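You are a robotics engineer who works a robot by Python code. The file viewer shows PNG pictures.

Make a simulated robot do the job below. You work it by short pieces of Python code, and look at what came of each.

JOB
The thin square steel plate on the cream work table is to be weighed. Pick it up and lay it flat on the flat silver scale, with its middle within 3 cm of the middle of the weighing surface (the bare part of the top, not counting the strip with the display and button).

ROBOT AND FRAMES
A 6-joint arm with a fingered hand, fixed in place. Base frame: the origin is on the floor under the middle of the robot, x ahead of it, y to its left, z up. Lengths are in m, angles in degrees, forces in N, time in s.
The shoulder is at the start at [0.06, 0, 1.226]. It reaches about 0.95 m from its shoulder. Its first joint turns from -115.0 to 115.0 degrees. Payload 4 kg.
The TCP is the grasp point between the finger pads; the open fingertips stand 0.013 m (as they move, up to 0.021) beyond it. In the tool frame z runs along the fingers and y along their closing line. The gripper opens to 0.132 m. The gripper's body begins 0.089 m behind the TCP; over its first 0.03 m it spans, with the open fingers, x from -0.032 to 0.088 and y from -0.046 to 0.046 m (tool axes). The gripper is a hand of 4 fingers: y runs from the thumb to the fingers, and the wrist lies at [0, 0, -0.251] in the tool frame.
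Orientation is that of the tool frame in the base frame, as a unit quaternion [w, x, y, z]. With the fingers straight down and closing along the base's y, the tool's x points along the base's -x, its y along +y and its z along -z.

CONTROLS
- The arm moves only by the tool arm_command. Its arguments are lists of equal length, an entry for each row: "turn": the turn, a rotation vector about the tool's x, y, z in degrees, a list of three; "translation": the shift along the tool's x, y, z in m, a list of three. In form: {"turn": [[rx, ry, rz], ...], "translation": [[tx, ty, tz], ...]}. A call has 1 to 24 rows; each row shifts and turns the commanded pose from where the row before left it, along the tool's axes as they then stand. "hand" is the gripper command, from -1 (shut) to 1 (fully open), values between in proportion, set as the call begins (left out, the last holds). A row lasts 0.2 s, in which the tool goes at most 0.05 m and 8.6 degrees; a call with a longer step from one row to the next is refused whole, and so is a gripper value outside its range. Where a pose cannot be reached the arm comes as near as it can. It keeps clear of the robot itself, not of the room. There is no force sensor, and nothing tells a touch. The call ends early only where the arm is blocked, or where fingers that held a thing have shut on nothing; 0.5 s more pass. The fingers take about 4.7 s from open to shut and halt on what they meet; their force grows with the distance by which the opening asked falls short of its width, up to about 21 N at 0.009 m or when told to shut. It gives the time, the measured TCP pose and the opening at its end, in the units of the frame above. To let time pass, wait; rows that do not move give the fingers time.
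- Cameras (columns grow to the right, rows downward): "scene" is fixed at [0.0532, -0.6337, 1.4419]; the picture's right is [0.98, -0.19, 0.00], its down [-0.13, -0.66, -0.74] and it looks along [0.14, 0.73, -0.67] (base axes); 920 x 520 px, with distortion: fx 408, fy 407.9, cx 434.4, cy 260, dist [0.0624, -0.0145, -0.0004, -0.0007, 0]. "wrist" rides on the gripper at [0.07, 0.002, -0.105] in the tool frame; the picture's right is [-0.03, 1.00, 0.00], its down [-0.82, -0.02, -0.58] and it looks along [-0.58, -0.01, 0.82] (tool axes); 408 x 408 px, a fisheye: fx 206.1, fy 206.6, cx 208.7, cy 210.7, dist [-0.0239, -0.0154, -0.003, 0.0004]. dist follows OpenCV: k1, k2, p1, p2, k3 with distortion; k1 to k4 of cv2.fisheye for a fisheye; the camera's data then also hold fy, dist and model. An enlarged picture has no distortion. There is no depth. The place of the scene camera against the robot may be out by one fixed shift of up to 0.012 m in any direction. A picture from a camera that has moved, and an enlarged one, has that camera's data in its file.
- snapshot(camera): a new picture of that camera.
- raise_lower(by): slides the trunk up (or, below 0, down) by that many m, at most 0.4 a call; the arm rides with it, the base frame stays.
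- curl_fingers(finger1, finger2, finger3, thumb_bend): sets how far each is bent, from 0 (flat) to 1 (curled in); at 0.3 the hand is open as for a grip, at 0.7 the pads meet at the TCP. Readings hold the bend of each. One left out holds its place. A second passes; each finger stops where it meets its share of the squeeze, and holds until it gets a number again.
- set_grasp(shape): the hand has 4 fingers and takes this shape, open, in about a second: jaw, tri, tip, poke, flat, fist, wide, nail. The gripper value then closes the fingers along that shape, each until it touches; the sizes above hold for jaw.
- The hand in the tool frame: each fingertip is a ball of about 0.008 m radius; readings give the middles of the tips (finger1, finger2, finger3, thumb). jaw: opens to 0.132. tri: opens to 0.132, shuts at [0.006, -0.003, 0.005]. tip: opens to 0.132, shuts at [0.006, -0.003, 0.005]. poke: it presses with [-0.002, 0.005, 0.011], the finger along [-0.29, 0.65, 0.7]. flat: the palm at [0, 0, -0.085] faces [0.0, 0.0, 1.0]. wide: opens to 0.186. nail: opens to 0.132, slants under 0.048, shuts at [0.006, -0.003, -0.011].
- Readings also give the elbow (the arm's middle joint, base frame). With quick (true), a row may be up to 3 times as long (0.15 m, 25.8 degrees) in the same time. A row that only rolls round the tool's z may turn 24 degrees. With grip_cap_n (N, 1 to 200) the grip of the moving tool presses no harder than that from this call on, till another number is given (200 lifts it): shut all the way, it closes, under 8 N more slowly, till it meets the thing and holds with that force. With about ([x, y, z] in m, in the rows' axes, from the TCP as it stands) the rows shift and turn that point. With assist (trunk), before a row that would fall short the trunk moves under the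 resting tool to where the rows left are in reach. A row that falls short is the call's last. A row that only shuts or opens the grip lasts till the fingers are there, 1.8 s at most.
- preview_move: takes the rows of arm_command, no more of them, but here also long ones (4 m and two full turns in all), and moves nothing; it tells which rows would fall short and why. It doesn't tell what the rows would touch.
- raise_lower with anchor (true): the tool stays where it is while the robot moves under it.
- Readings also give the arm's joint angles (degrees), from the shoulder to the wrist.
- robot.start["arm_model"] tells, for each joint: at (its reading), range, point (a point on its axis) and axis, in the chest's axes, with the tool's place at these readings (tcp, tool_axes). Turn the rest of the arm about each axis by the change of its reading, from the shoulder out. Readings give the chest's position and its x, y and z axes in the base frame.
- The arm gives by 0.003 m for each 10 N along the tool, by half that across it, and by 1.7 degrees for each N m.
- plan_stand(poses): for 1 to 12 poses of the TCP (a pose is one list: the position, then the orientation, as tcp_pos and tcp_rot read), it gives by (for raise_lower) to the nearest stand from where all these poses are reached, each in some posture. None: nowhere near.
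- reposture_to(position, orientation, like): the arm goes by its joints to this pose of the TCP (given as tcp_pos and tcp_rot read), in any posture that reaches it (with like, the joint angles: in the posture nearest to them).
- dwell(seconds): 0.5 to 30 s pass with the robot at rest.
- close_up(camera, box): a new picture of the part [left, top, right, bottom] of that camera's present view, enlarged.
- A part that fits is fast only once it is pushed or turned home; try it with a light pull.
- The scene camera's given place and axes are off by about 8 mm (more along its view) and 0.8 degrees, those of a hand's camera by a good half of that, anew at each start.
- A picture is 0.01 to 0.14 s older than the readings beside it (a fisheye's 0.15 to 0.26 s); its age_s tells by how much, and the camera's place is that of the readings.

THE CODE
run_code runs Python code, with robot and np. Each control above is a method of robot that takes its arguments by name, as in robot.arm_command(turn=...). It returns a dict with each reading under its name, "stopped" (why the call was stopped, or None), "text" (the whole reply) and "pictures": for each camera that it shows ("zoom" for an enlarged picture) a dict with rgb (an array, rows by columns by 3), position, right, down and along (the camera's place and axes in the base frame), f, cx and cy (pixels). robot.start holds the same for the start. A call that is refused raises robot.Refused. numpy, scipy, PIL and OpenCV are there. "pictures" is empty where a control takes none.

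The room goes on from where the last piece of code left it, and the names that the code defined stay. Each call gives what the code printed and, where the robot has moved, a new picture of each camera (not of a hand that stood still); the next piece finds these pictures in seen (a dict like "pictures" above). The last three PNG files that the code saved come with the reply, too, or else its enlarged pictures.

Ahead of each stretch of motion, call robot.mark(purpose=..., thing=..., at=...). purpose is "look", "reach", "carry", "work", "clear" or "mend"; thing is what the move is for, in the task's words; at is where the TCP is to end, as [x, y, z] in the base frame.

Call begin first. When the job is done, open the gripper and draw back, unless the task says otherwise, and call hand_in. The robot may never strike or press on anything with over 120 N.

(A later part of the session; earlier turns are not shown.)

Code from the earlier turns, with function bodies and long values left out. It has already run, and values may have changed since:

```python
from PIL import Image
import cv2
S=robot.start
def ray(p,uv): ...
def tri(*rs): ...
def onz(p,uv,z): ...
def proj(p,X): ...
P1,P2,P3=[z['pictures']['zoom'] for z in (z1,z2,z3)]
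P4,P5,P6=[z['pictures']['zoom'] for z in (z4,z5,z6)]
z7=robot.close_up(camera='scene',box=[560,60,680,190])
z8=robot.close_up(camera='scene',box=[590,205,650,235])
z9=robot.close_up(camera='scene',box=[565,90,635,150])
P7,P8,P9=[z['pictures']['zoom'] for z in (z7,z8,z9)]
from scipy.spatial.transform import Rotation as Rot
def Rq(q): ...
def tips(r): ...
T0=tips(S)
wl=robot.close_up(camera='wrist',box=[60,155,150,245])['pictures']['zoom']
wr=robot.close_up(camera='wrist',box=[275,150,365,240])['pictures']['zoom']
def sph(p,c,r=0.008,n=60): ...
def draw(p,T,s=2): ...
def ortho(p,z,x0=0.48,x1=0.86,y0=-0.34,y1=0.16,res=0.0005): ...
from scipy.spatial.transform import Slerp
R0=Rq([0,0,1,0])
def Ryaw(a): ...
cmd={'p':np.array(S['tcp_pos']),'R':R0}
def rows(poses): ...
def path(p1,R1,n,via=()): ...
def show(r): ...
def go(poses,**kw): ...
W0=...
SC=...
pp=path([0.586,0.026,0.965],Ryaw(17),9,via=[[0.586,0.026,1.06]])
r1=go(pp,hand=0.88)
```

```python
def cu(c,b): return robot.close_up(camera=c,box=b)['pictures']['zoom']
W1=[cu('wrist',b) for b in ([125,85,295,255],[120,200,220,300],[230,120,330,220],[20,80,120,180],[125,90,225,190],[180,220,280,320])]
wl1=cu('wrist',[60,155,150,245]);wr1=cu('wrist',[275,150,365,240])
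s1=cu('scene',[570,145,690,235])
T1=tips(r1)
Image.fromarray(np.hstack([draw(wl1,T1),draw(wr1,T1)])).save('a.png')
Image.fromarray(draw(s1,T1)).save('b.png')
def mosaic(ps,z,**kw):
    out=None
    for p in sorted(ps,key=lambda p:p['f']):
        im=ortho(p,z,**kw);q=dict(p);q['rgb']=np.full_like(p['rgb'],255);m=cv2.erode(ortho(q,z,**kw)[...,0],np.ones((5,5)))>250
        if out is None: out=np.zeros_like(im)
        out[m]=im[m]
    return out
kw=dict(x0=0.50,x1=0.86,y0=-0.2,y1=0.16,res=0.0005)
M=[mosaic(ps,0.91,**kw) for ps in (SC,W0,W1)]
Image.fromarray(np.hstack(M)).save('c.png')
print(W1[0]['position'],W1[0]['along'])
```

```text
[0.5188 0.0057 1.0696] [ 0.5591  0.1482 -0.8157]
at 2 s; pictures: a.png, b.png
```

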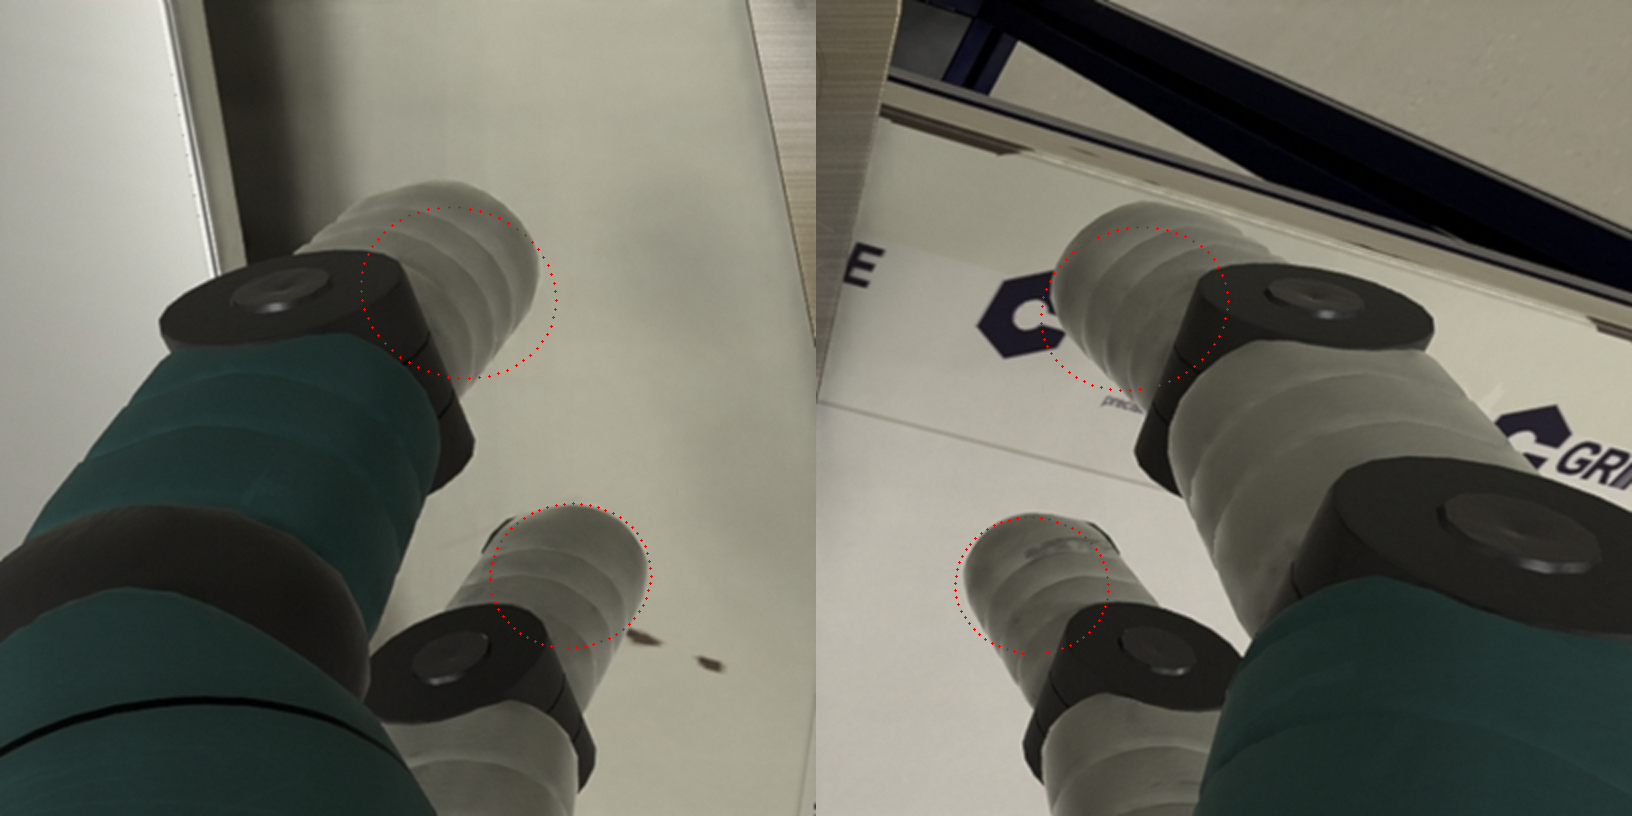

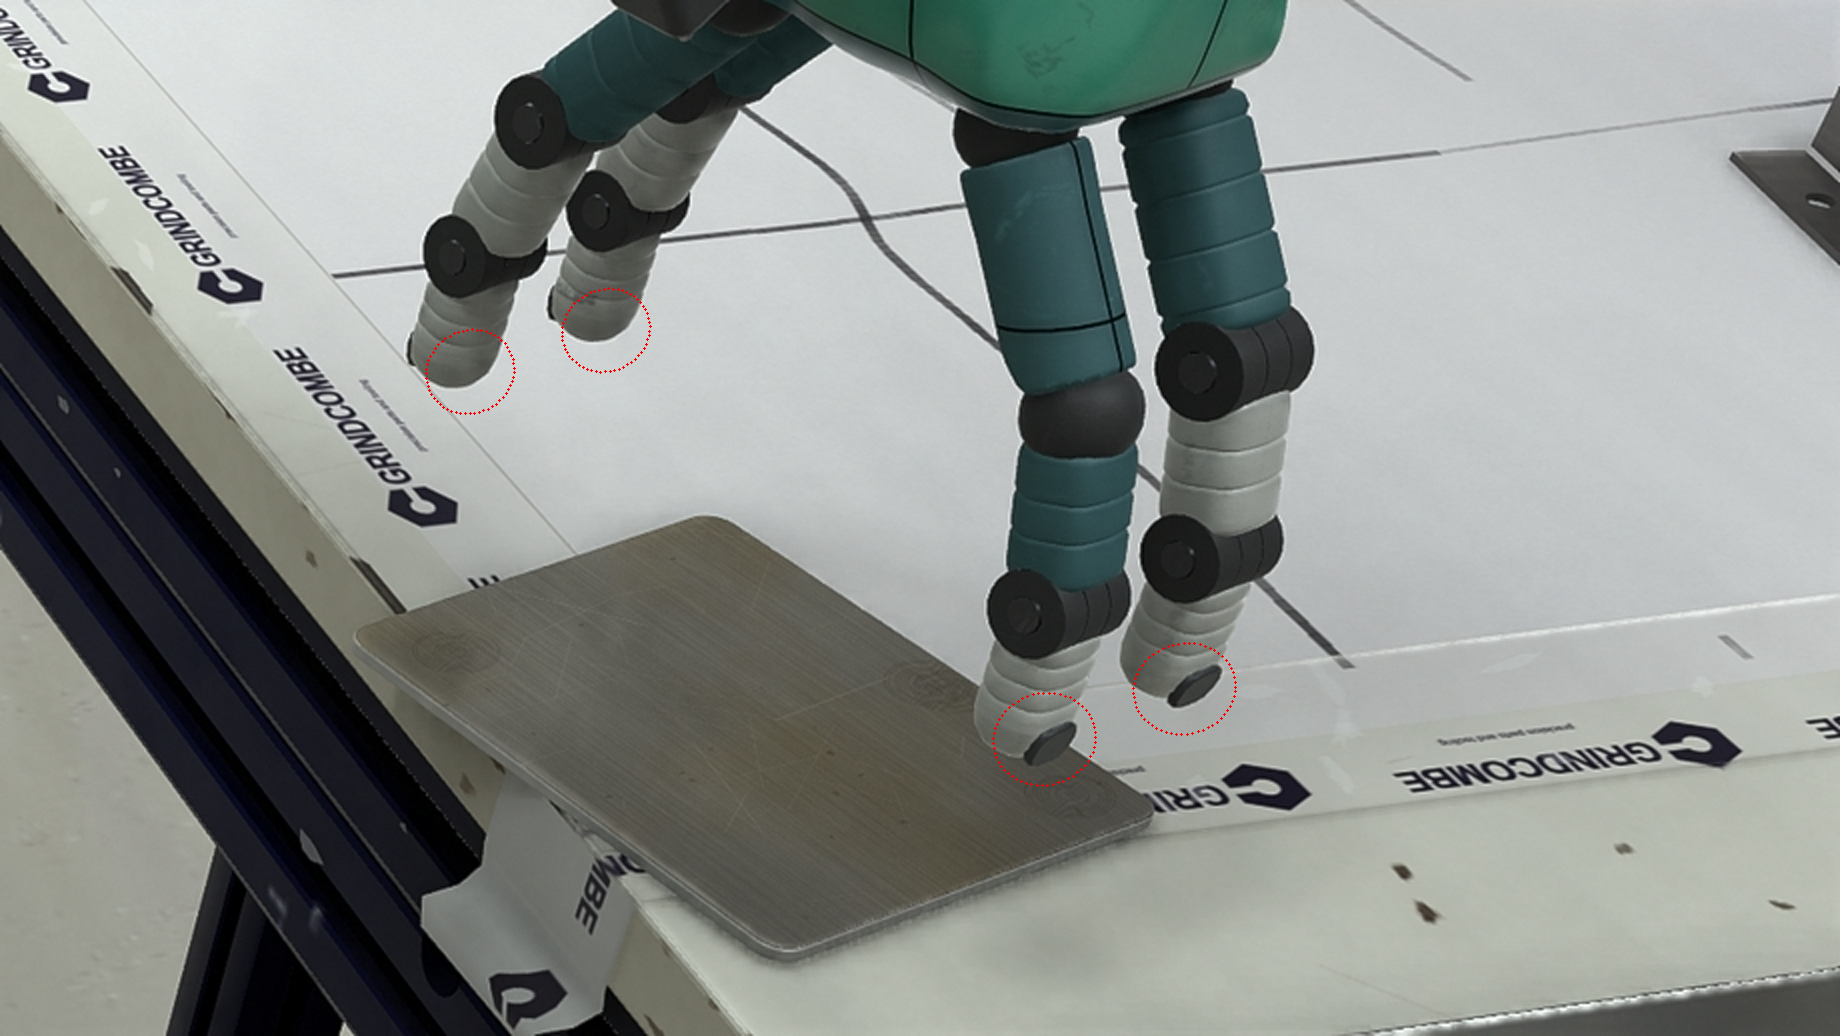

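```python
Image.fromarray(np.hstack(M)).save('m1.png')
Image.fromarray(W1[0]['rgb']).resize((1224,1224),Image.LANCZOS).save('m2.png')
Image.fromarray(W1[3]['rgb']).resize((1224,1224),Image.LANCZOS).save('m3.png')
```

```text
at 2 s; pictures: m2.png, m3.png
```

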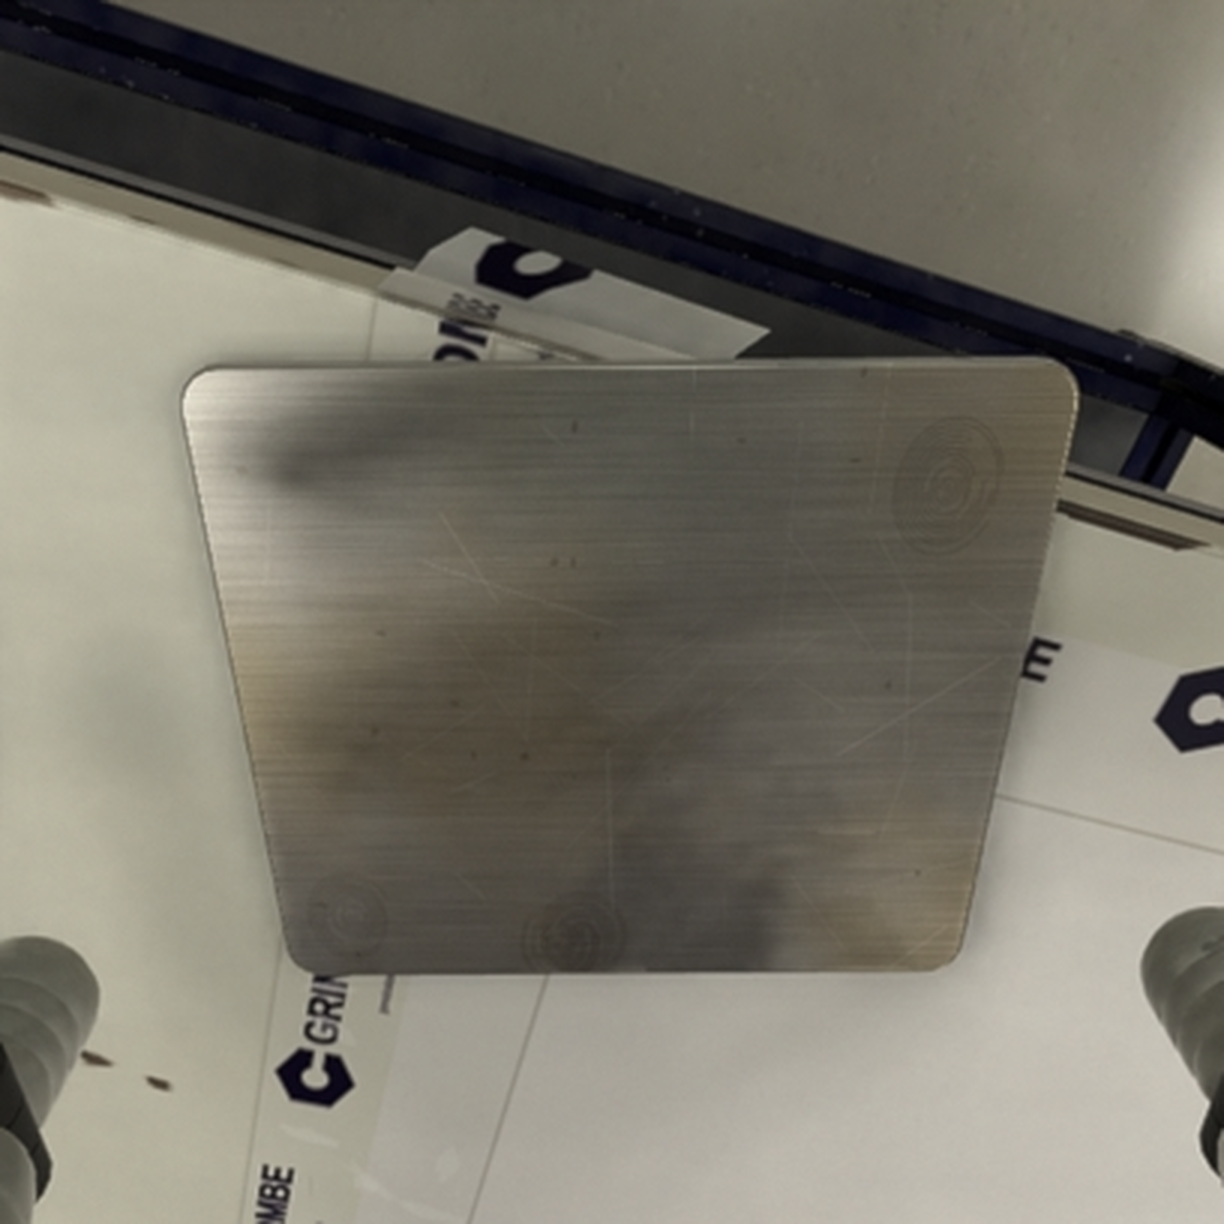

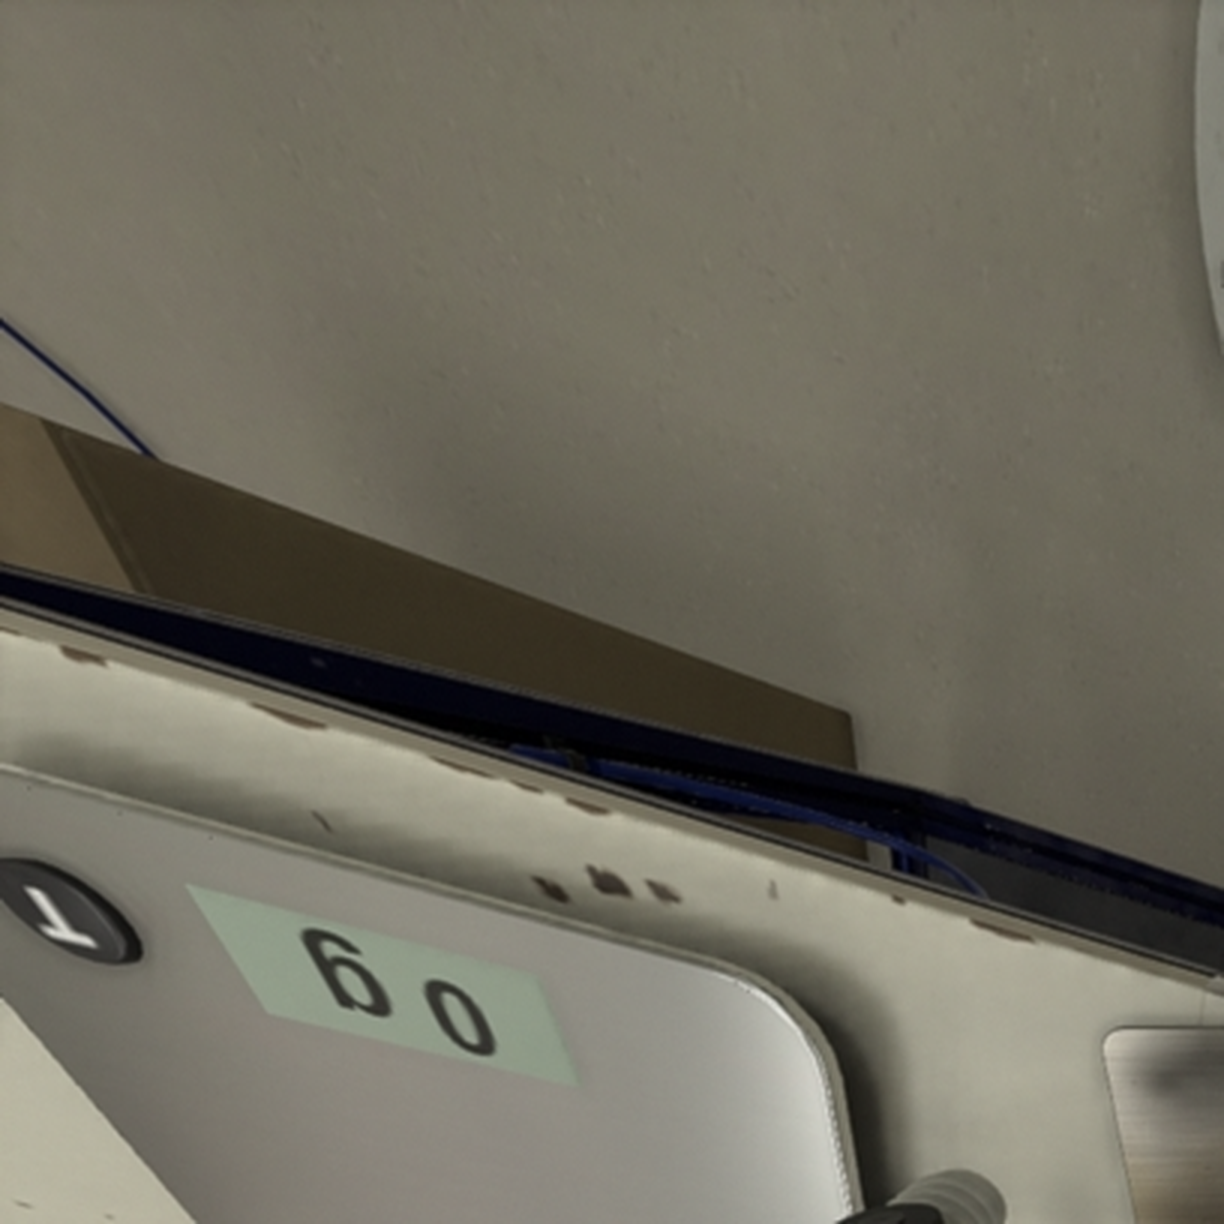

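```python
from scipy.optimize import least_squares
def px(uv,s): return (np.array(uv,float)+0.5)/s-0.5
A_,B_=W1[0],W1[3]
F=[('p',[('w0',P5,(478,458),3),('w1',A_,(575,427),3),('s',P8,(357,343),2)]),
('p',[('w0',P5,(480,817),3),('w1',A_,(524,757),3),('s',P8,(960,223),2)]),
('p',[('w0',P5,(921,622),3),('w1',A_,(888,685),3)]),
('p',[('w0',P5,(1025,828),3),('w1',A_,(918,873),3),('s',s1,(666,562),2)]),
('p',[('w0',P5,(291,833),3),('w1',A_,(375,731),3),('s',P8,(1158,411),2)]),
('p',[('w0',P5,(285,725),3),('w1',A_,(381,633),3),('s',P8,(963,453),2)]),
('p',[('w0',P5,(815,401),3),('w1',A_,(856,461),3)]),
('t',[('w0',P2,(62,358),1),('w1',A_,(159,1083),3),('s',s1,(1402,871),2)]),
('t',[('w0',P2,(43,356),1),('w1',A_,(95,1058),3),('s',s1,(1427,912),2)]),
('t',[('w0',P4,(715,189),3),('w1',B_,(552,889),3),('s',P3,(182,290),1)]),
('t',[('w0',P4,(776,166),3),('w1',B_,(608,881),3),('s',P3,(156,272),1)]),
('t',[('w0',P4,(830,159),3),('w1',B_,(664,891),3),('s',P3,(140,257),1)]),
('t',[('w0',P4,(507,191),3),('w1',B_,(322,821),3),('s',P3,(237,357),1)]),
('t',[('w0',P4,(817,1137),3),('s',P3,(846,130),1)]),
]+[('c',[('w0',P4,a,3),('w1',B_,b,3),('s',P3,c,1)]) for a,b,c in zip([(447,300),(754,293),(777,394),(483,401)],[(186,883),(535,976),(580,1087),(268,1012)],[(296,334),(212,240),(261,234),(347,327)])]
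RD={'w0':S,'w1':r1}
def posecorr(x,k):
    r=RD[k];i={'w0':12,'w1':18}[k]
    return np.array(r['tcp_pos'])+x[i:i+3],Rq(r['tcp_rot'])*Rot.from_rotvec(x[i+3:i+6])
def corr(p,k,x,r=None):
    q=dict(p)
    if k=='s':
        D=Rot.from_rotvec(x[3:6]);q['position']=np.array(p['position'])+x[0:3]
    else:
        rr=r or RD[k];Rm=Rq(rr['tcp_rot']);pm=np.array(rr['tcp_pos'])
        pt,Rt=posecorr(x,k) if r is None else (pm,Rm)
        D=Rt*Rot.from_rotvec(x[9:12])*Rm.inv();q['position']=pt+Rt.apply(Rm.inv().apply(np.array(p['position'])-pm)+x[6:9])
    for a in('right','down','along'):q[a]=D.apply(np.array(p[a]))
    return q
nom=lambda h:np.array([[.018,h,.005],[-.018,h,.005],[-.018,-h,.005],[.018,-h,.005]])
TO=[]
for i,uv in enumerate([(598,603),(744,589),(1089,910),(926,928)]):TO.append(('s',P7,px(uv,2),'w0',nom(.074)[i]))
for i,uv in enumerate([(456,346),(595,301),(1170,657),(1025,714)]):TO.append(('s',s1,px(uv,2),'w1',nom(.0702)[i]))
for i,(p,d) in enumerate([(wr,(-3,-16)),(wr,(1,-16)),(wl,(-7,-8)),(wl,(-11,-16))]):TO.append(('w0',p,proj(p,T0[i])[0]+np.array(d)/2,'w0',nom(.074)[i]))
for i,(p,d) in enumerate([(wr1,(9,-17)),(wr1,(8,-3)),(wl1,(-4,2)),(wl1,(-16,-17))]):TO.append(('w1',p,proj(p,T1[i])[0]+np.array(d)/2,'w1',nom(.0702)[i]))
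def res(x):
    o=[x[0:3]/0.009,x[3:6]/0.01,x[6:9]/0.003,x[9:12]/0.006,x[12:15]/0.0005,x[15:18]/0.002,x[18:21]/0.0005,x[21:24]/0.002,[(x[25]-x[24]-0.0035)/0.0004]]
    for j,(t,obs) in enumerate(F):
        X=np.r_[x[27+2*j:29+2*j],x[24+'tpc'.index(t)]]
        for k,p,uv,s in obs:
            O,d=ray(corr(p,k,x),px(uv,s));o.append(np.cross(X-O,d)/0.0003)
    for k,p,uv,kk,t in TO:
        pt,Rt=posecorr(x,kk);O,d=ray(corr(p,k,x),uv);o.append(np.cross(pt+Rt.apply(t)-O,d)/0.001)
    return np.concatenate(o)
x0=np.r_[np.zeros(24),0.91,0.9135,0.93,np.concatenate([onz(o[0][1],px(o[0][2],o[0][3]),0.91)[:2] for t,o in F])]
sol=least_squares(res,x0,x_scale=0.001,loss='soft_l1');X=sol.x
print(X[:24].reshape(-1,3),X[24:27],np.sqrt(np.mean(sol.fun**2)),np.abs(sol.fun).max())
print(np.sqrt(np.diag(np.linalg.inv(sol.jac.T@sol.jac)))[24:27])
zt,zp,zc=X[24:27]
Ac=corr(A_,'w1',X)
E={'near':[(260,369),(1000,363)],'far':[(340,974),(900,970)],'thumb':[(190,440),(284,930)],'fing':[(1072,430),(966,930)]}
E={k:np.array([onz(Ac,px(u,3),zp) for u in v]) for k,v in E.items()}
for k,v in E.items(): d=v[1]-v[0];print(k,np.degrees(np.arctan2(d[1],d[0])))
def inter(a,b):
    t=np.linalg.solve(np.c_[(a[1]-a[0])[:2],-(b[1]-b[0])[:2]],(b[0]-a[0])[:2]);return a[0]+t[0]*(a[1]-a[0])
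C=np.array([inter(E[a],E[b]) for a,b in(('near','fing'),('far','fing'),('far','thumb'),('near','thumb'))])
print(C,C.mean(0),[np.linalg.norm(C[i]-C[(i+1)%4]) for i in range(4)])
print('table edge',onz(Ac,px((100,213),3),zt),onz(Ac,px((1150,528),3),zt))
Image.fromarray(ortho(corr(P3,'s',X),zc,x0=0.5,x1=0.85,y0=-0.32,y1=0.0,res=0.0004)).save('m1.png')
```

```text
[[ 0.0125 -0.0021 -0.0002]
 [ 0.0067  0.0201 -0.0006]
 [-0.0024 -0.0019  0.0003]
 [-0.0122  0.0085 -0.0018]
 [ 0.0008 -0.0007  0.    ]
 [-0.001   0.0007  0.0007]
 [-0.001   0.0007 -0.    ]
 [-0.0008  0.0001  0.0007]] [0.902  0.9056 0.9203] 10.972170788400572 106.47188636567024
[0.0011 0.0011 0.0011]
near 105.610243063545
far 105.41666142293674
thumb 15.434829457864733
fing 15.495899236361653
[[ 0.5294  0.0734  0.9056]
 [ 0.6227  0.0992  0.9056]
 [ 0.6536 -0.0127  0.9056]
 [ 0.5606 -0.0384  0.9056]] [0.5916 0.0304 0.9056] [np.float64(0.09688114276408409), np.float64(0.11615931659950567), np.float64(0.09648894261829649), np.float64(0.1160565921029492)]
table edge [ 0.5461 -0.0495  0.902 ] [0.5464 0.0941 0.902 ]
at 2 s; pictures: m1.png
```

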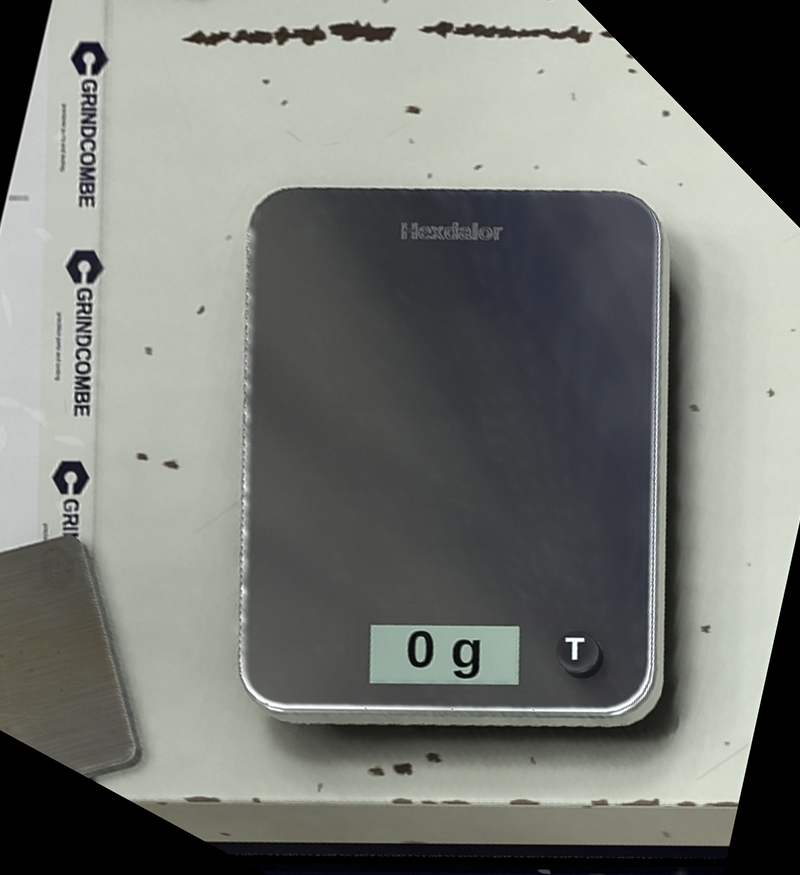

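```python
F[13]=('t',[('w0',P4,(817,1137),3),('s',P3,(897,247),1)])
sol=least_squares(res,x0,x_scale=0.001,loss='soft_l1');X=sol.x
print(X[:24].reshape(-1,3),X[24:27],np.sqrt(np.mean(sol.fun**2)),np.abs(sol.fun).max())
print(np.round(np.linalg.norm(sol.fun[25:].reshape(-1,3),axis=1),1))
zt,zp,zc=X[24:27]
Ac=corr(A_,'w1',X)
E={'near':[(260,369),(1000,363)],'far':[(340,974),(900,970)],'thumb':[(190,440),(284,930)],'fing':[(1072,430),(966,930)]}
E={k:np.array([onz(Ac,px(u,3),zp) for u in v]) for k,v in E.items()}
for k,v in E.items(): d=v[1]-v[0];print(k,np.degrees(np.arctan2(d[1],d[0])))
C=np.array([inter(E[a],E[b]) for a,b in(('near','fing'),('far','fing'),('far','thumb'),('near','thumb'))])
print(C,C.mean(0),[np.linalg.norm(C[i]-C[(i+1)%4]) for i in range(4)])
pt,Rt=posecorr(X,'w1');print('in tool',Rt.inv().apply(C-pt),pt,(cmd['R'].inv()*Rt).as_rotvec(degrees=True))
print('table edge',onz(Ac,px((100,213),3),zt),onz(Ac,px((1150,528),3),zt))
kw2=dict(x0=0.5,x1=0.85,y0=-0.32,y1=0.0,res=0.0004)
Image.fromarray(np.hstack([ortho(corr(P3,'s',X),zc,**kw2),ortho(corr(P4,'w0',X),zc,**kw2)])).save('m1.png')
```

```text
[[ 0.0021 -0.0041 -0.0003]
 [ 0.0001  0.0046 -0.0009]
 [-0.0014 -0.001   0.0006]
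 [-0.0054 -0.0022 -0.0011]
 [-0.0001 -0.0003 -0.0001]
 [-0.0008  0.0002  0.0016]
 [ 0.0001  0.0003  0.0001]
 [ 0.0001 -0.0004 -0.0009]] [0.9019 0.9053 0.9209] 0.45173373480271467 3.264234410591538
[0.2 0.1 0.4 0.1 0.3 0.3 0.1 0.1 0.8 0.7 3.2 0.3 0.3 0.4 0.1 0.4 0.4 0.3
 0.3 3.3 1.  0.6 0.9 0.4 1.3 0.9 0.3 0.8 0.4 0.6 0.9 0.5 0.6 0.2 0.2 0.1
 0.6 0.8 0.4 0.3 0.5 0.4 0.5 1.3 0.6 1.1 0.9 0.4 0.5 0.2 0.9 0.6 0.4 0.4
 0.4 0.5 0.4 0.9 0.9 0.5 0.9 0.1 0.2 0.2 0.5 0.5 0.4]
near 105.73245867003966
far 105.79478119095364
thumb 15.271063653470359
fing 15.793939552981918
[[ 0.5311  0.0727  0.9053]
 [ 0.625   0.0992  0.9053]
 [ 0.6569 -0.0135  0.9053]
 [ 0.5626 -0.0392  0.9053]] [0.5939 0.0298 0.9053] [np.float64(0.09764325132116808), np.float64(0.11714021417358783), np.float64(0.09777378260913099), np.float64(0.11624801911942838)]
in tool [[ 0.0383  0.0617  0.0597]
 [-0.0593  0.0601  0.0599]
 [-0.0574 -0.0571  0.0604]
 [ 0.0403 -0.0546  0.0602]] [0.5854 0.0249 0.9654] [ 0.2496 -0.1024  0.2685]
table edge [ 0.5481 -0.0502  0.9019] [0.5482 0.0933 0.9019]
at 2 s; pictures: m1.png
```

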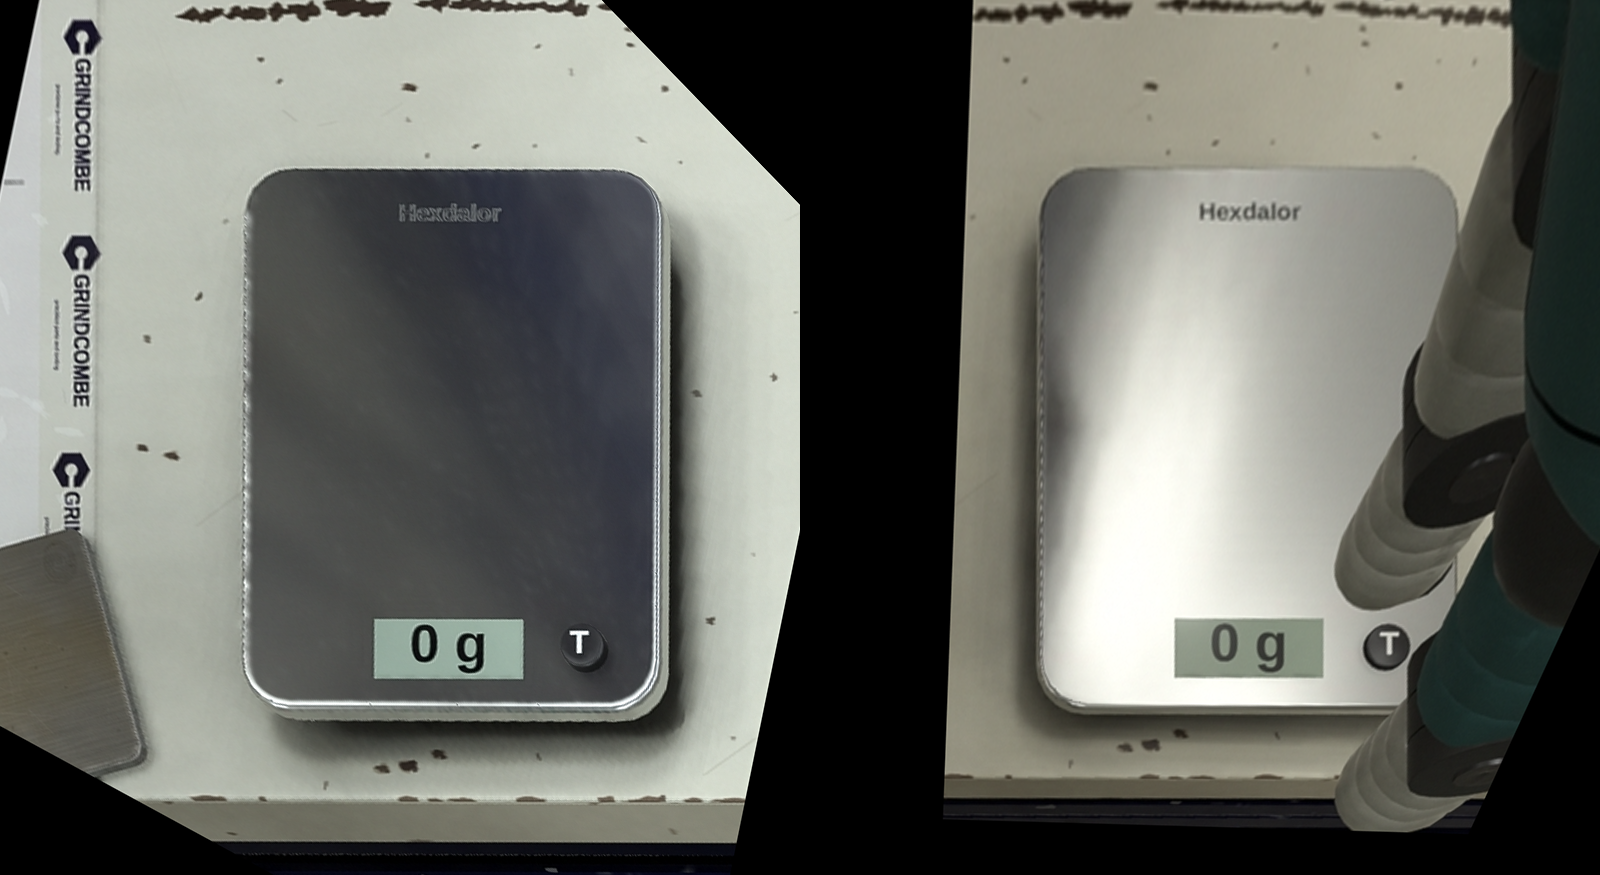

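```python
Rg=Ryaw(15.7)*Rot.from_rotvec([-0.22,0.08,-0.27],degrees=True)
robot.mark(purpose='reach',thing='thin square steel plate',at=[0.594,0.030,0.914])
r2=go(path([0.5942,0.0308,0.9115],Rg,7,via=[[0.5942,0.0308,0.945],[0.5942,0.0308,0.92]]))
s2=cu('scene',[570,165,680,240]);w2=cu('wrist',[70,130,190,250]);w3=cu('wrist',[235,130,355,250])
Image.fromarray(s2['rgb']).resize((1840,1036),Image.LANCZOS).save('m1.png')
Image.fromarray(np.hstack([w2['rgb'],w3['rgb']])).resize((1632,816),Image.LANCZOS).save('m2.png')
print(tips(r2))
```

```text
stopped None
time 4.2
tcp_pos [0.5966, 0.0304, 0.9141]
tcp_rot [0.002, -0.137, 0.991, -0.002]
width 0.1238
bend [0.33, 0.33, 0.31, 0.32]
fingertips [[0.0174, 0.0703, 0.005], [-0.0178, 0.0699, 0.0054], [-0.0181, -0.0723, 0.0035], [0.0173, -0.0698, 0.0047]]
cmd [0.5942 0.0308 0.9115] rot err [ 0.4787 -0.275   0.228 ]
[[ 0.5608  0.0933  0.9087]
 [ 0.5948  0.1025  0.9084]
 [ 0.6337 -0.0343  0.911 ]
 [ 0.5989 -0.0415  0.9097]]
at 4 s; pictures: scene, wrist, m1.png, m2.png
```

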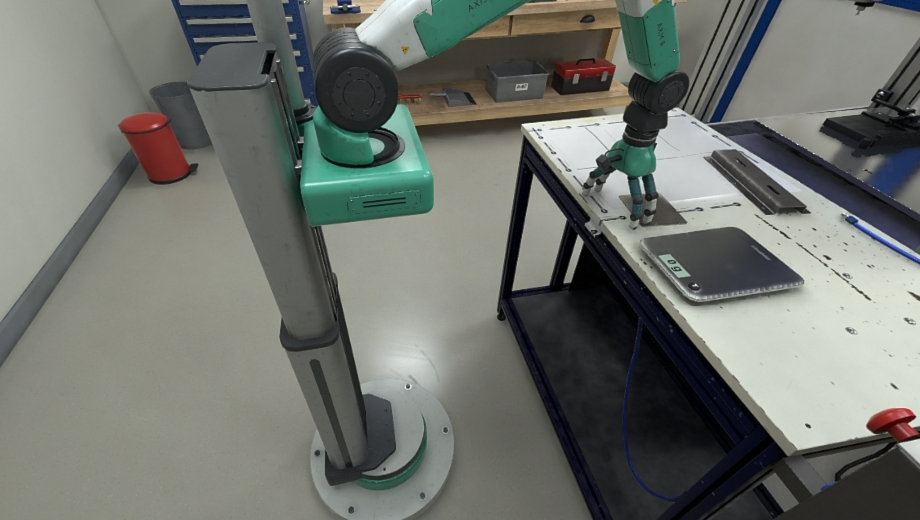

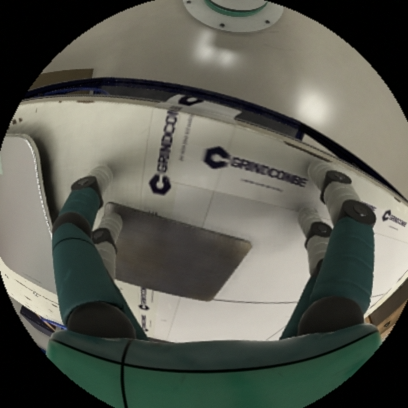

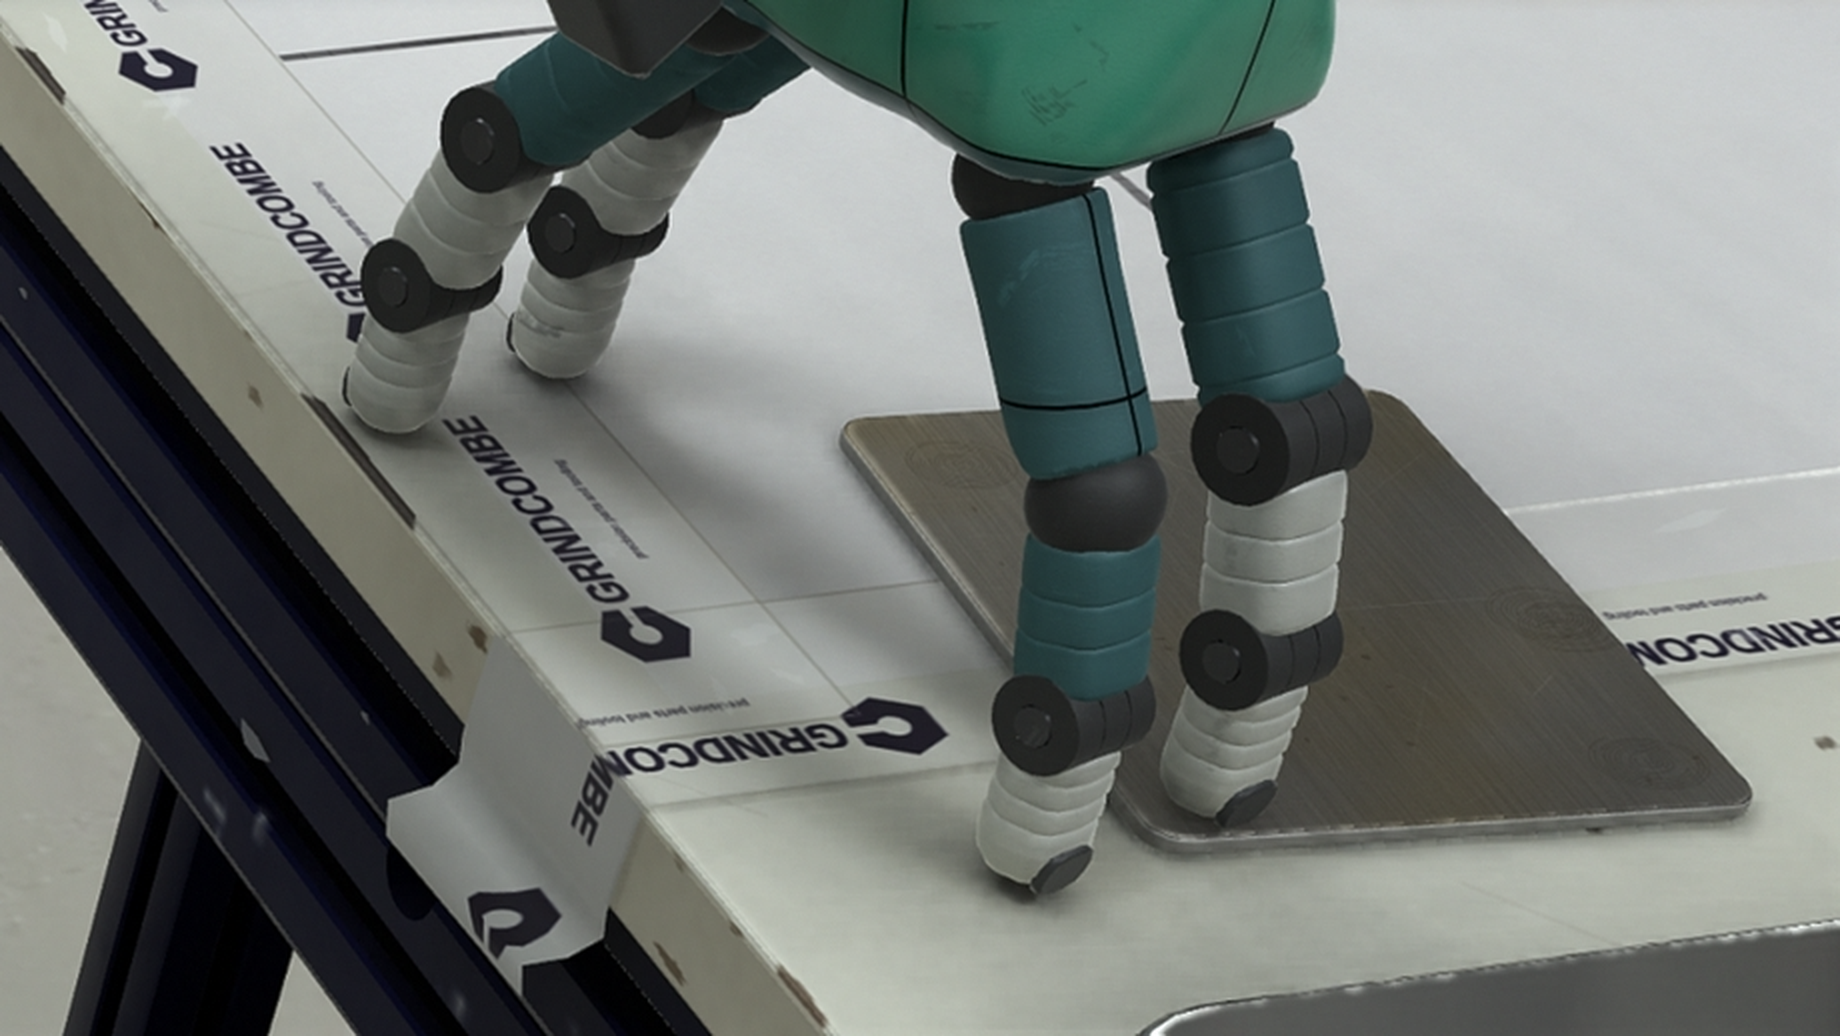

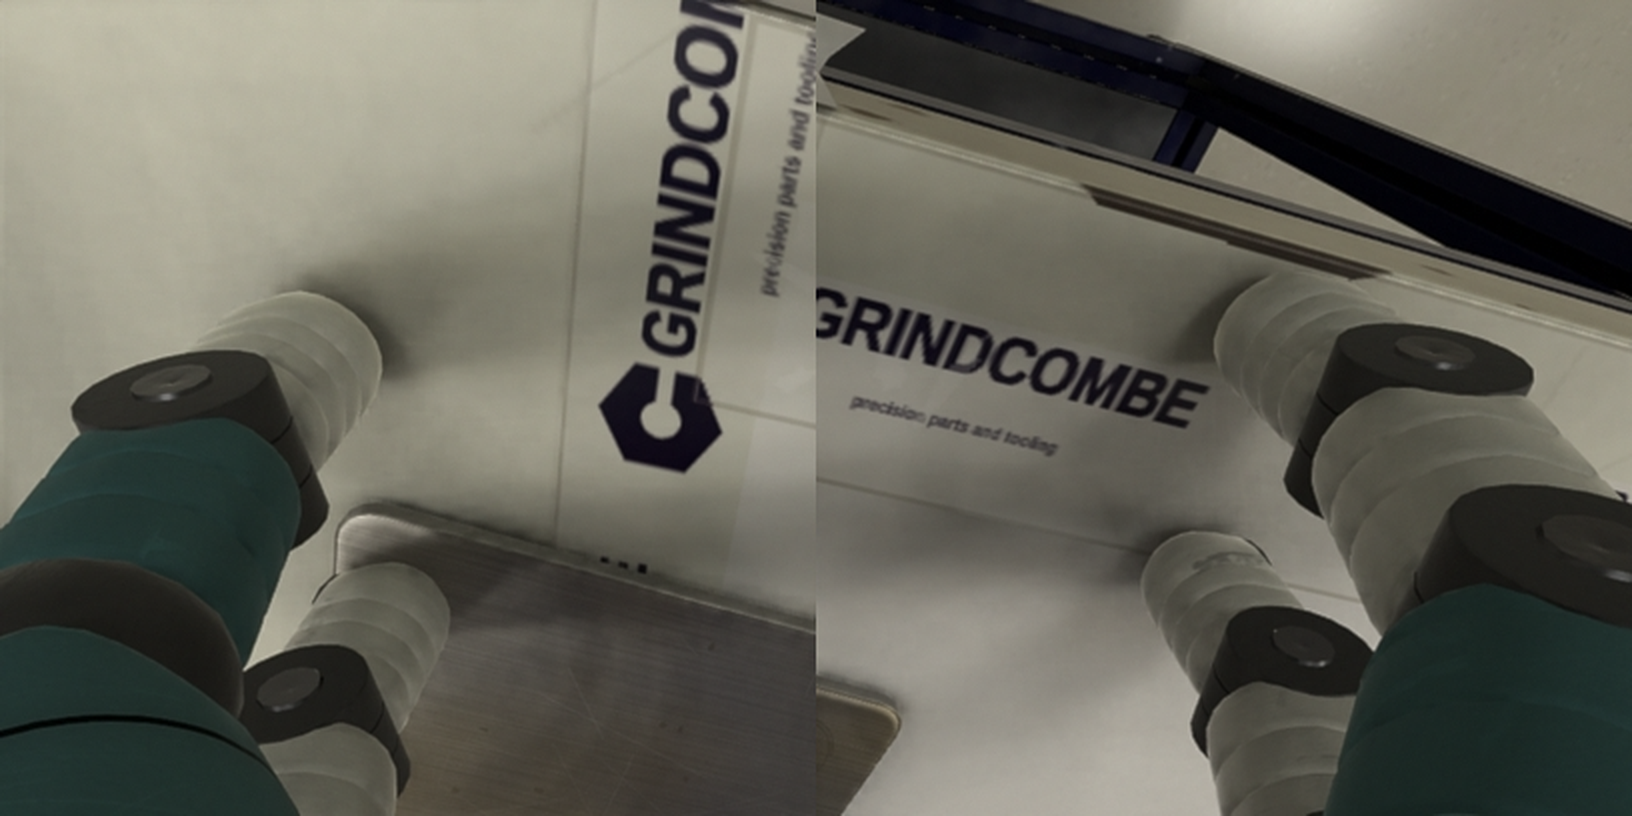

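```python
s2c=corr(s2,'s',X)
E={'near':[(862,462),(1130,803)],'far':[(1420,416),(1735,770)],'thumb':[(1200,835),(1710,805)],'fing':[(880,417),(1190,400)]}
def rect(p,E,s,z):
    E={k:np.array([onz(p,px(u,s),z) for u in v]) for k,v in E.items()}
    print({k:round(float(np.degrees(np.arctan2(*(v[1]-v[0])[1::-1]))),2) for k,v in E.items()})
    C=np.array([inter(E[a],E[b]) for a,b in(('near','fing'),('far','fing'),('far','thumb'),('near','thumb'))])
    print(C,C.mean(0),[round(float(np.linalg.norm(C[i]-C[(i+1)%4])),4) for i in range(4)]);return C
C2=rect(s2c,E,2,zp)
w4=cu('wrist',[95,165,265,335])
kw3=dict(x0=0.53,x1=0.76,y0=-0.1,y1=0.13,res=0.00025)
Image.fromarray(np.hstack([ortho(s2c,zp,**kw3),ortho(corr(w4,'w',X,r2),zp,**kw3)])).save('m1.png')
sn=robot.snapshot(camera='scene');print(sn['text'])
Image.fromarray(cu('scene',[480,100,920,400])['rgb']).resize((1840,1036),Image.LANCZOS).save('m2.png')
```

```text
{'near': -95.03, 'far': -96.14, 'thumb': -6.3, 'fing': -6.21}
[[ 0.6284  0.0731  0.9053]
 [ 0.7274  0.0623  0.9053]
 [ 0.715  -0.0533  0.9053]
 [ 0.6182 -0.0426  0.9053]] [0.6722 0.0099 0.9053] [0.0997, 0.1163, 0.0974, 0.1162]
taken
at 4 s; pictures: m1.png, m2.png
```

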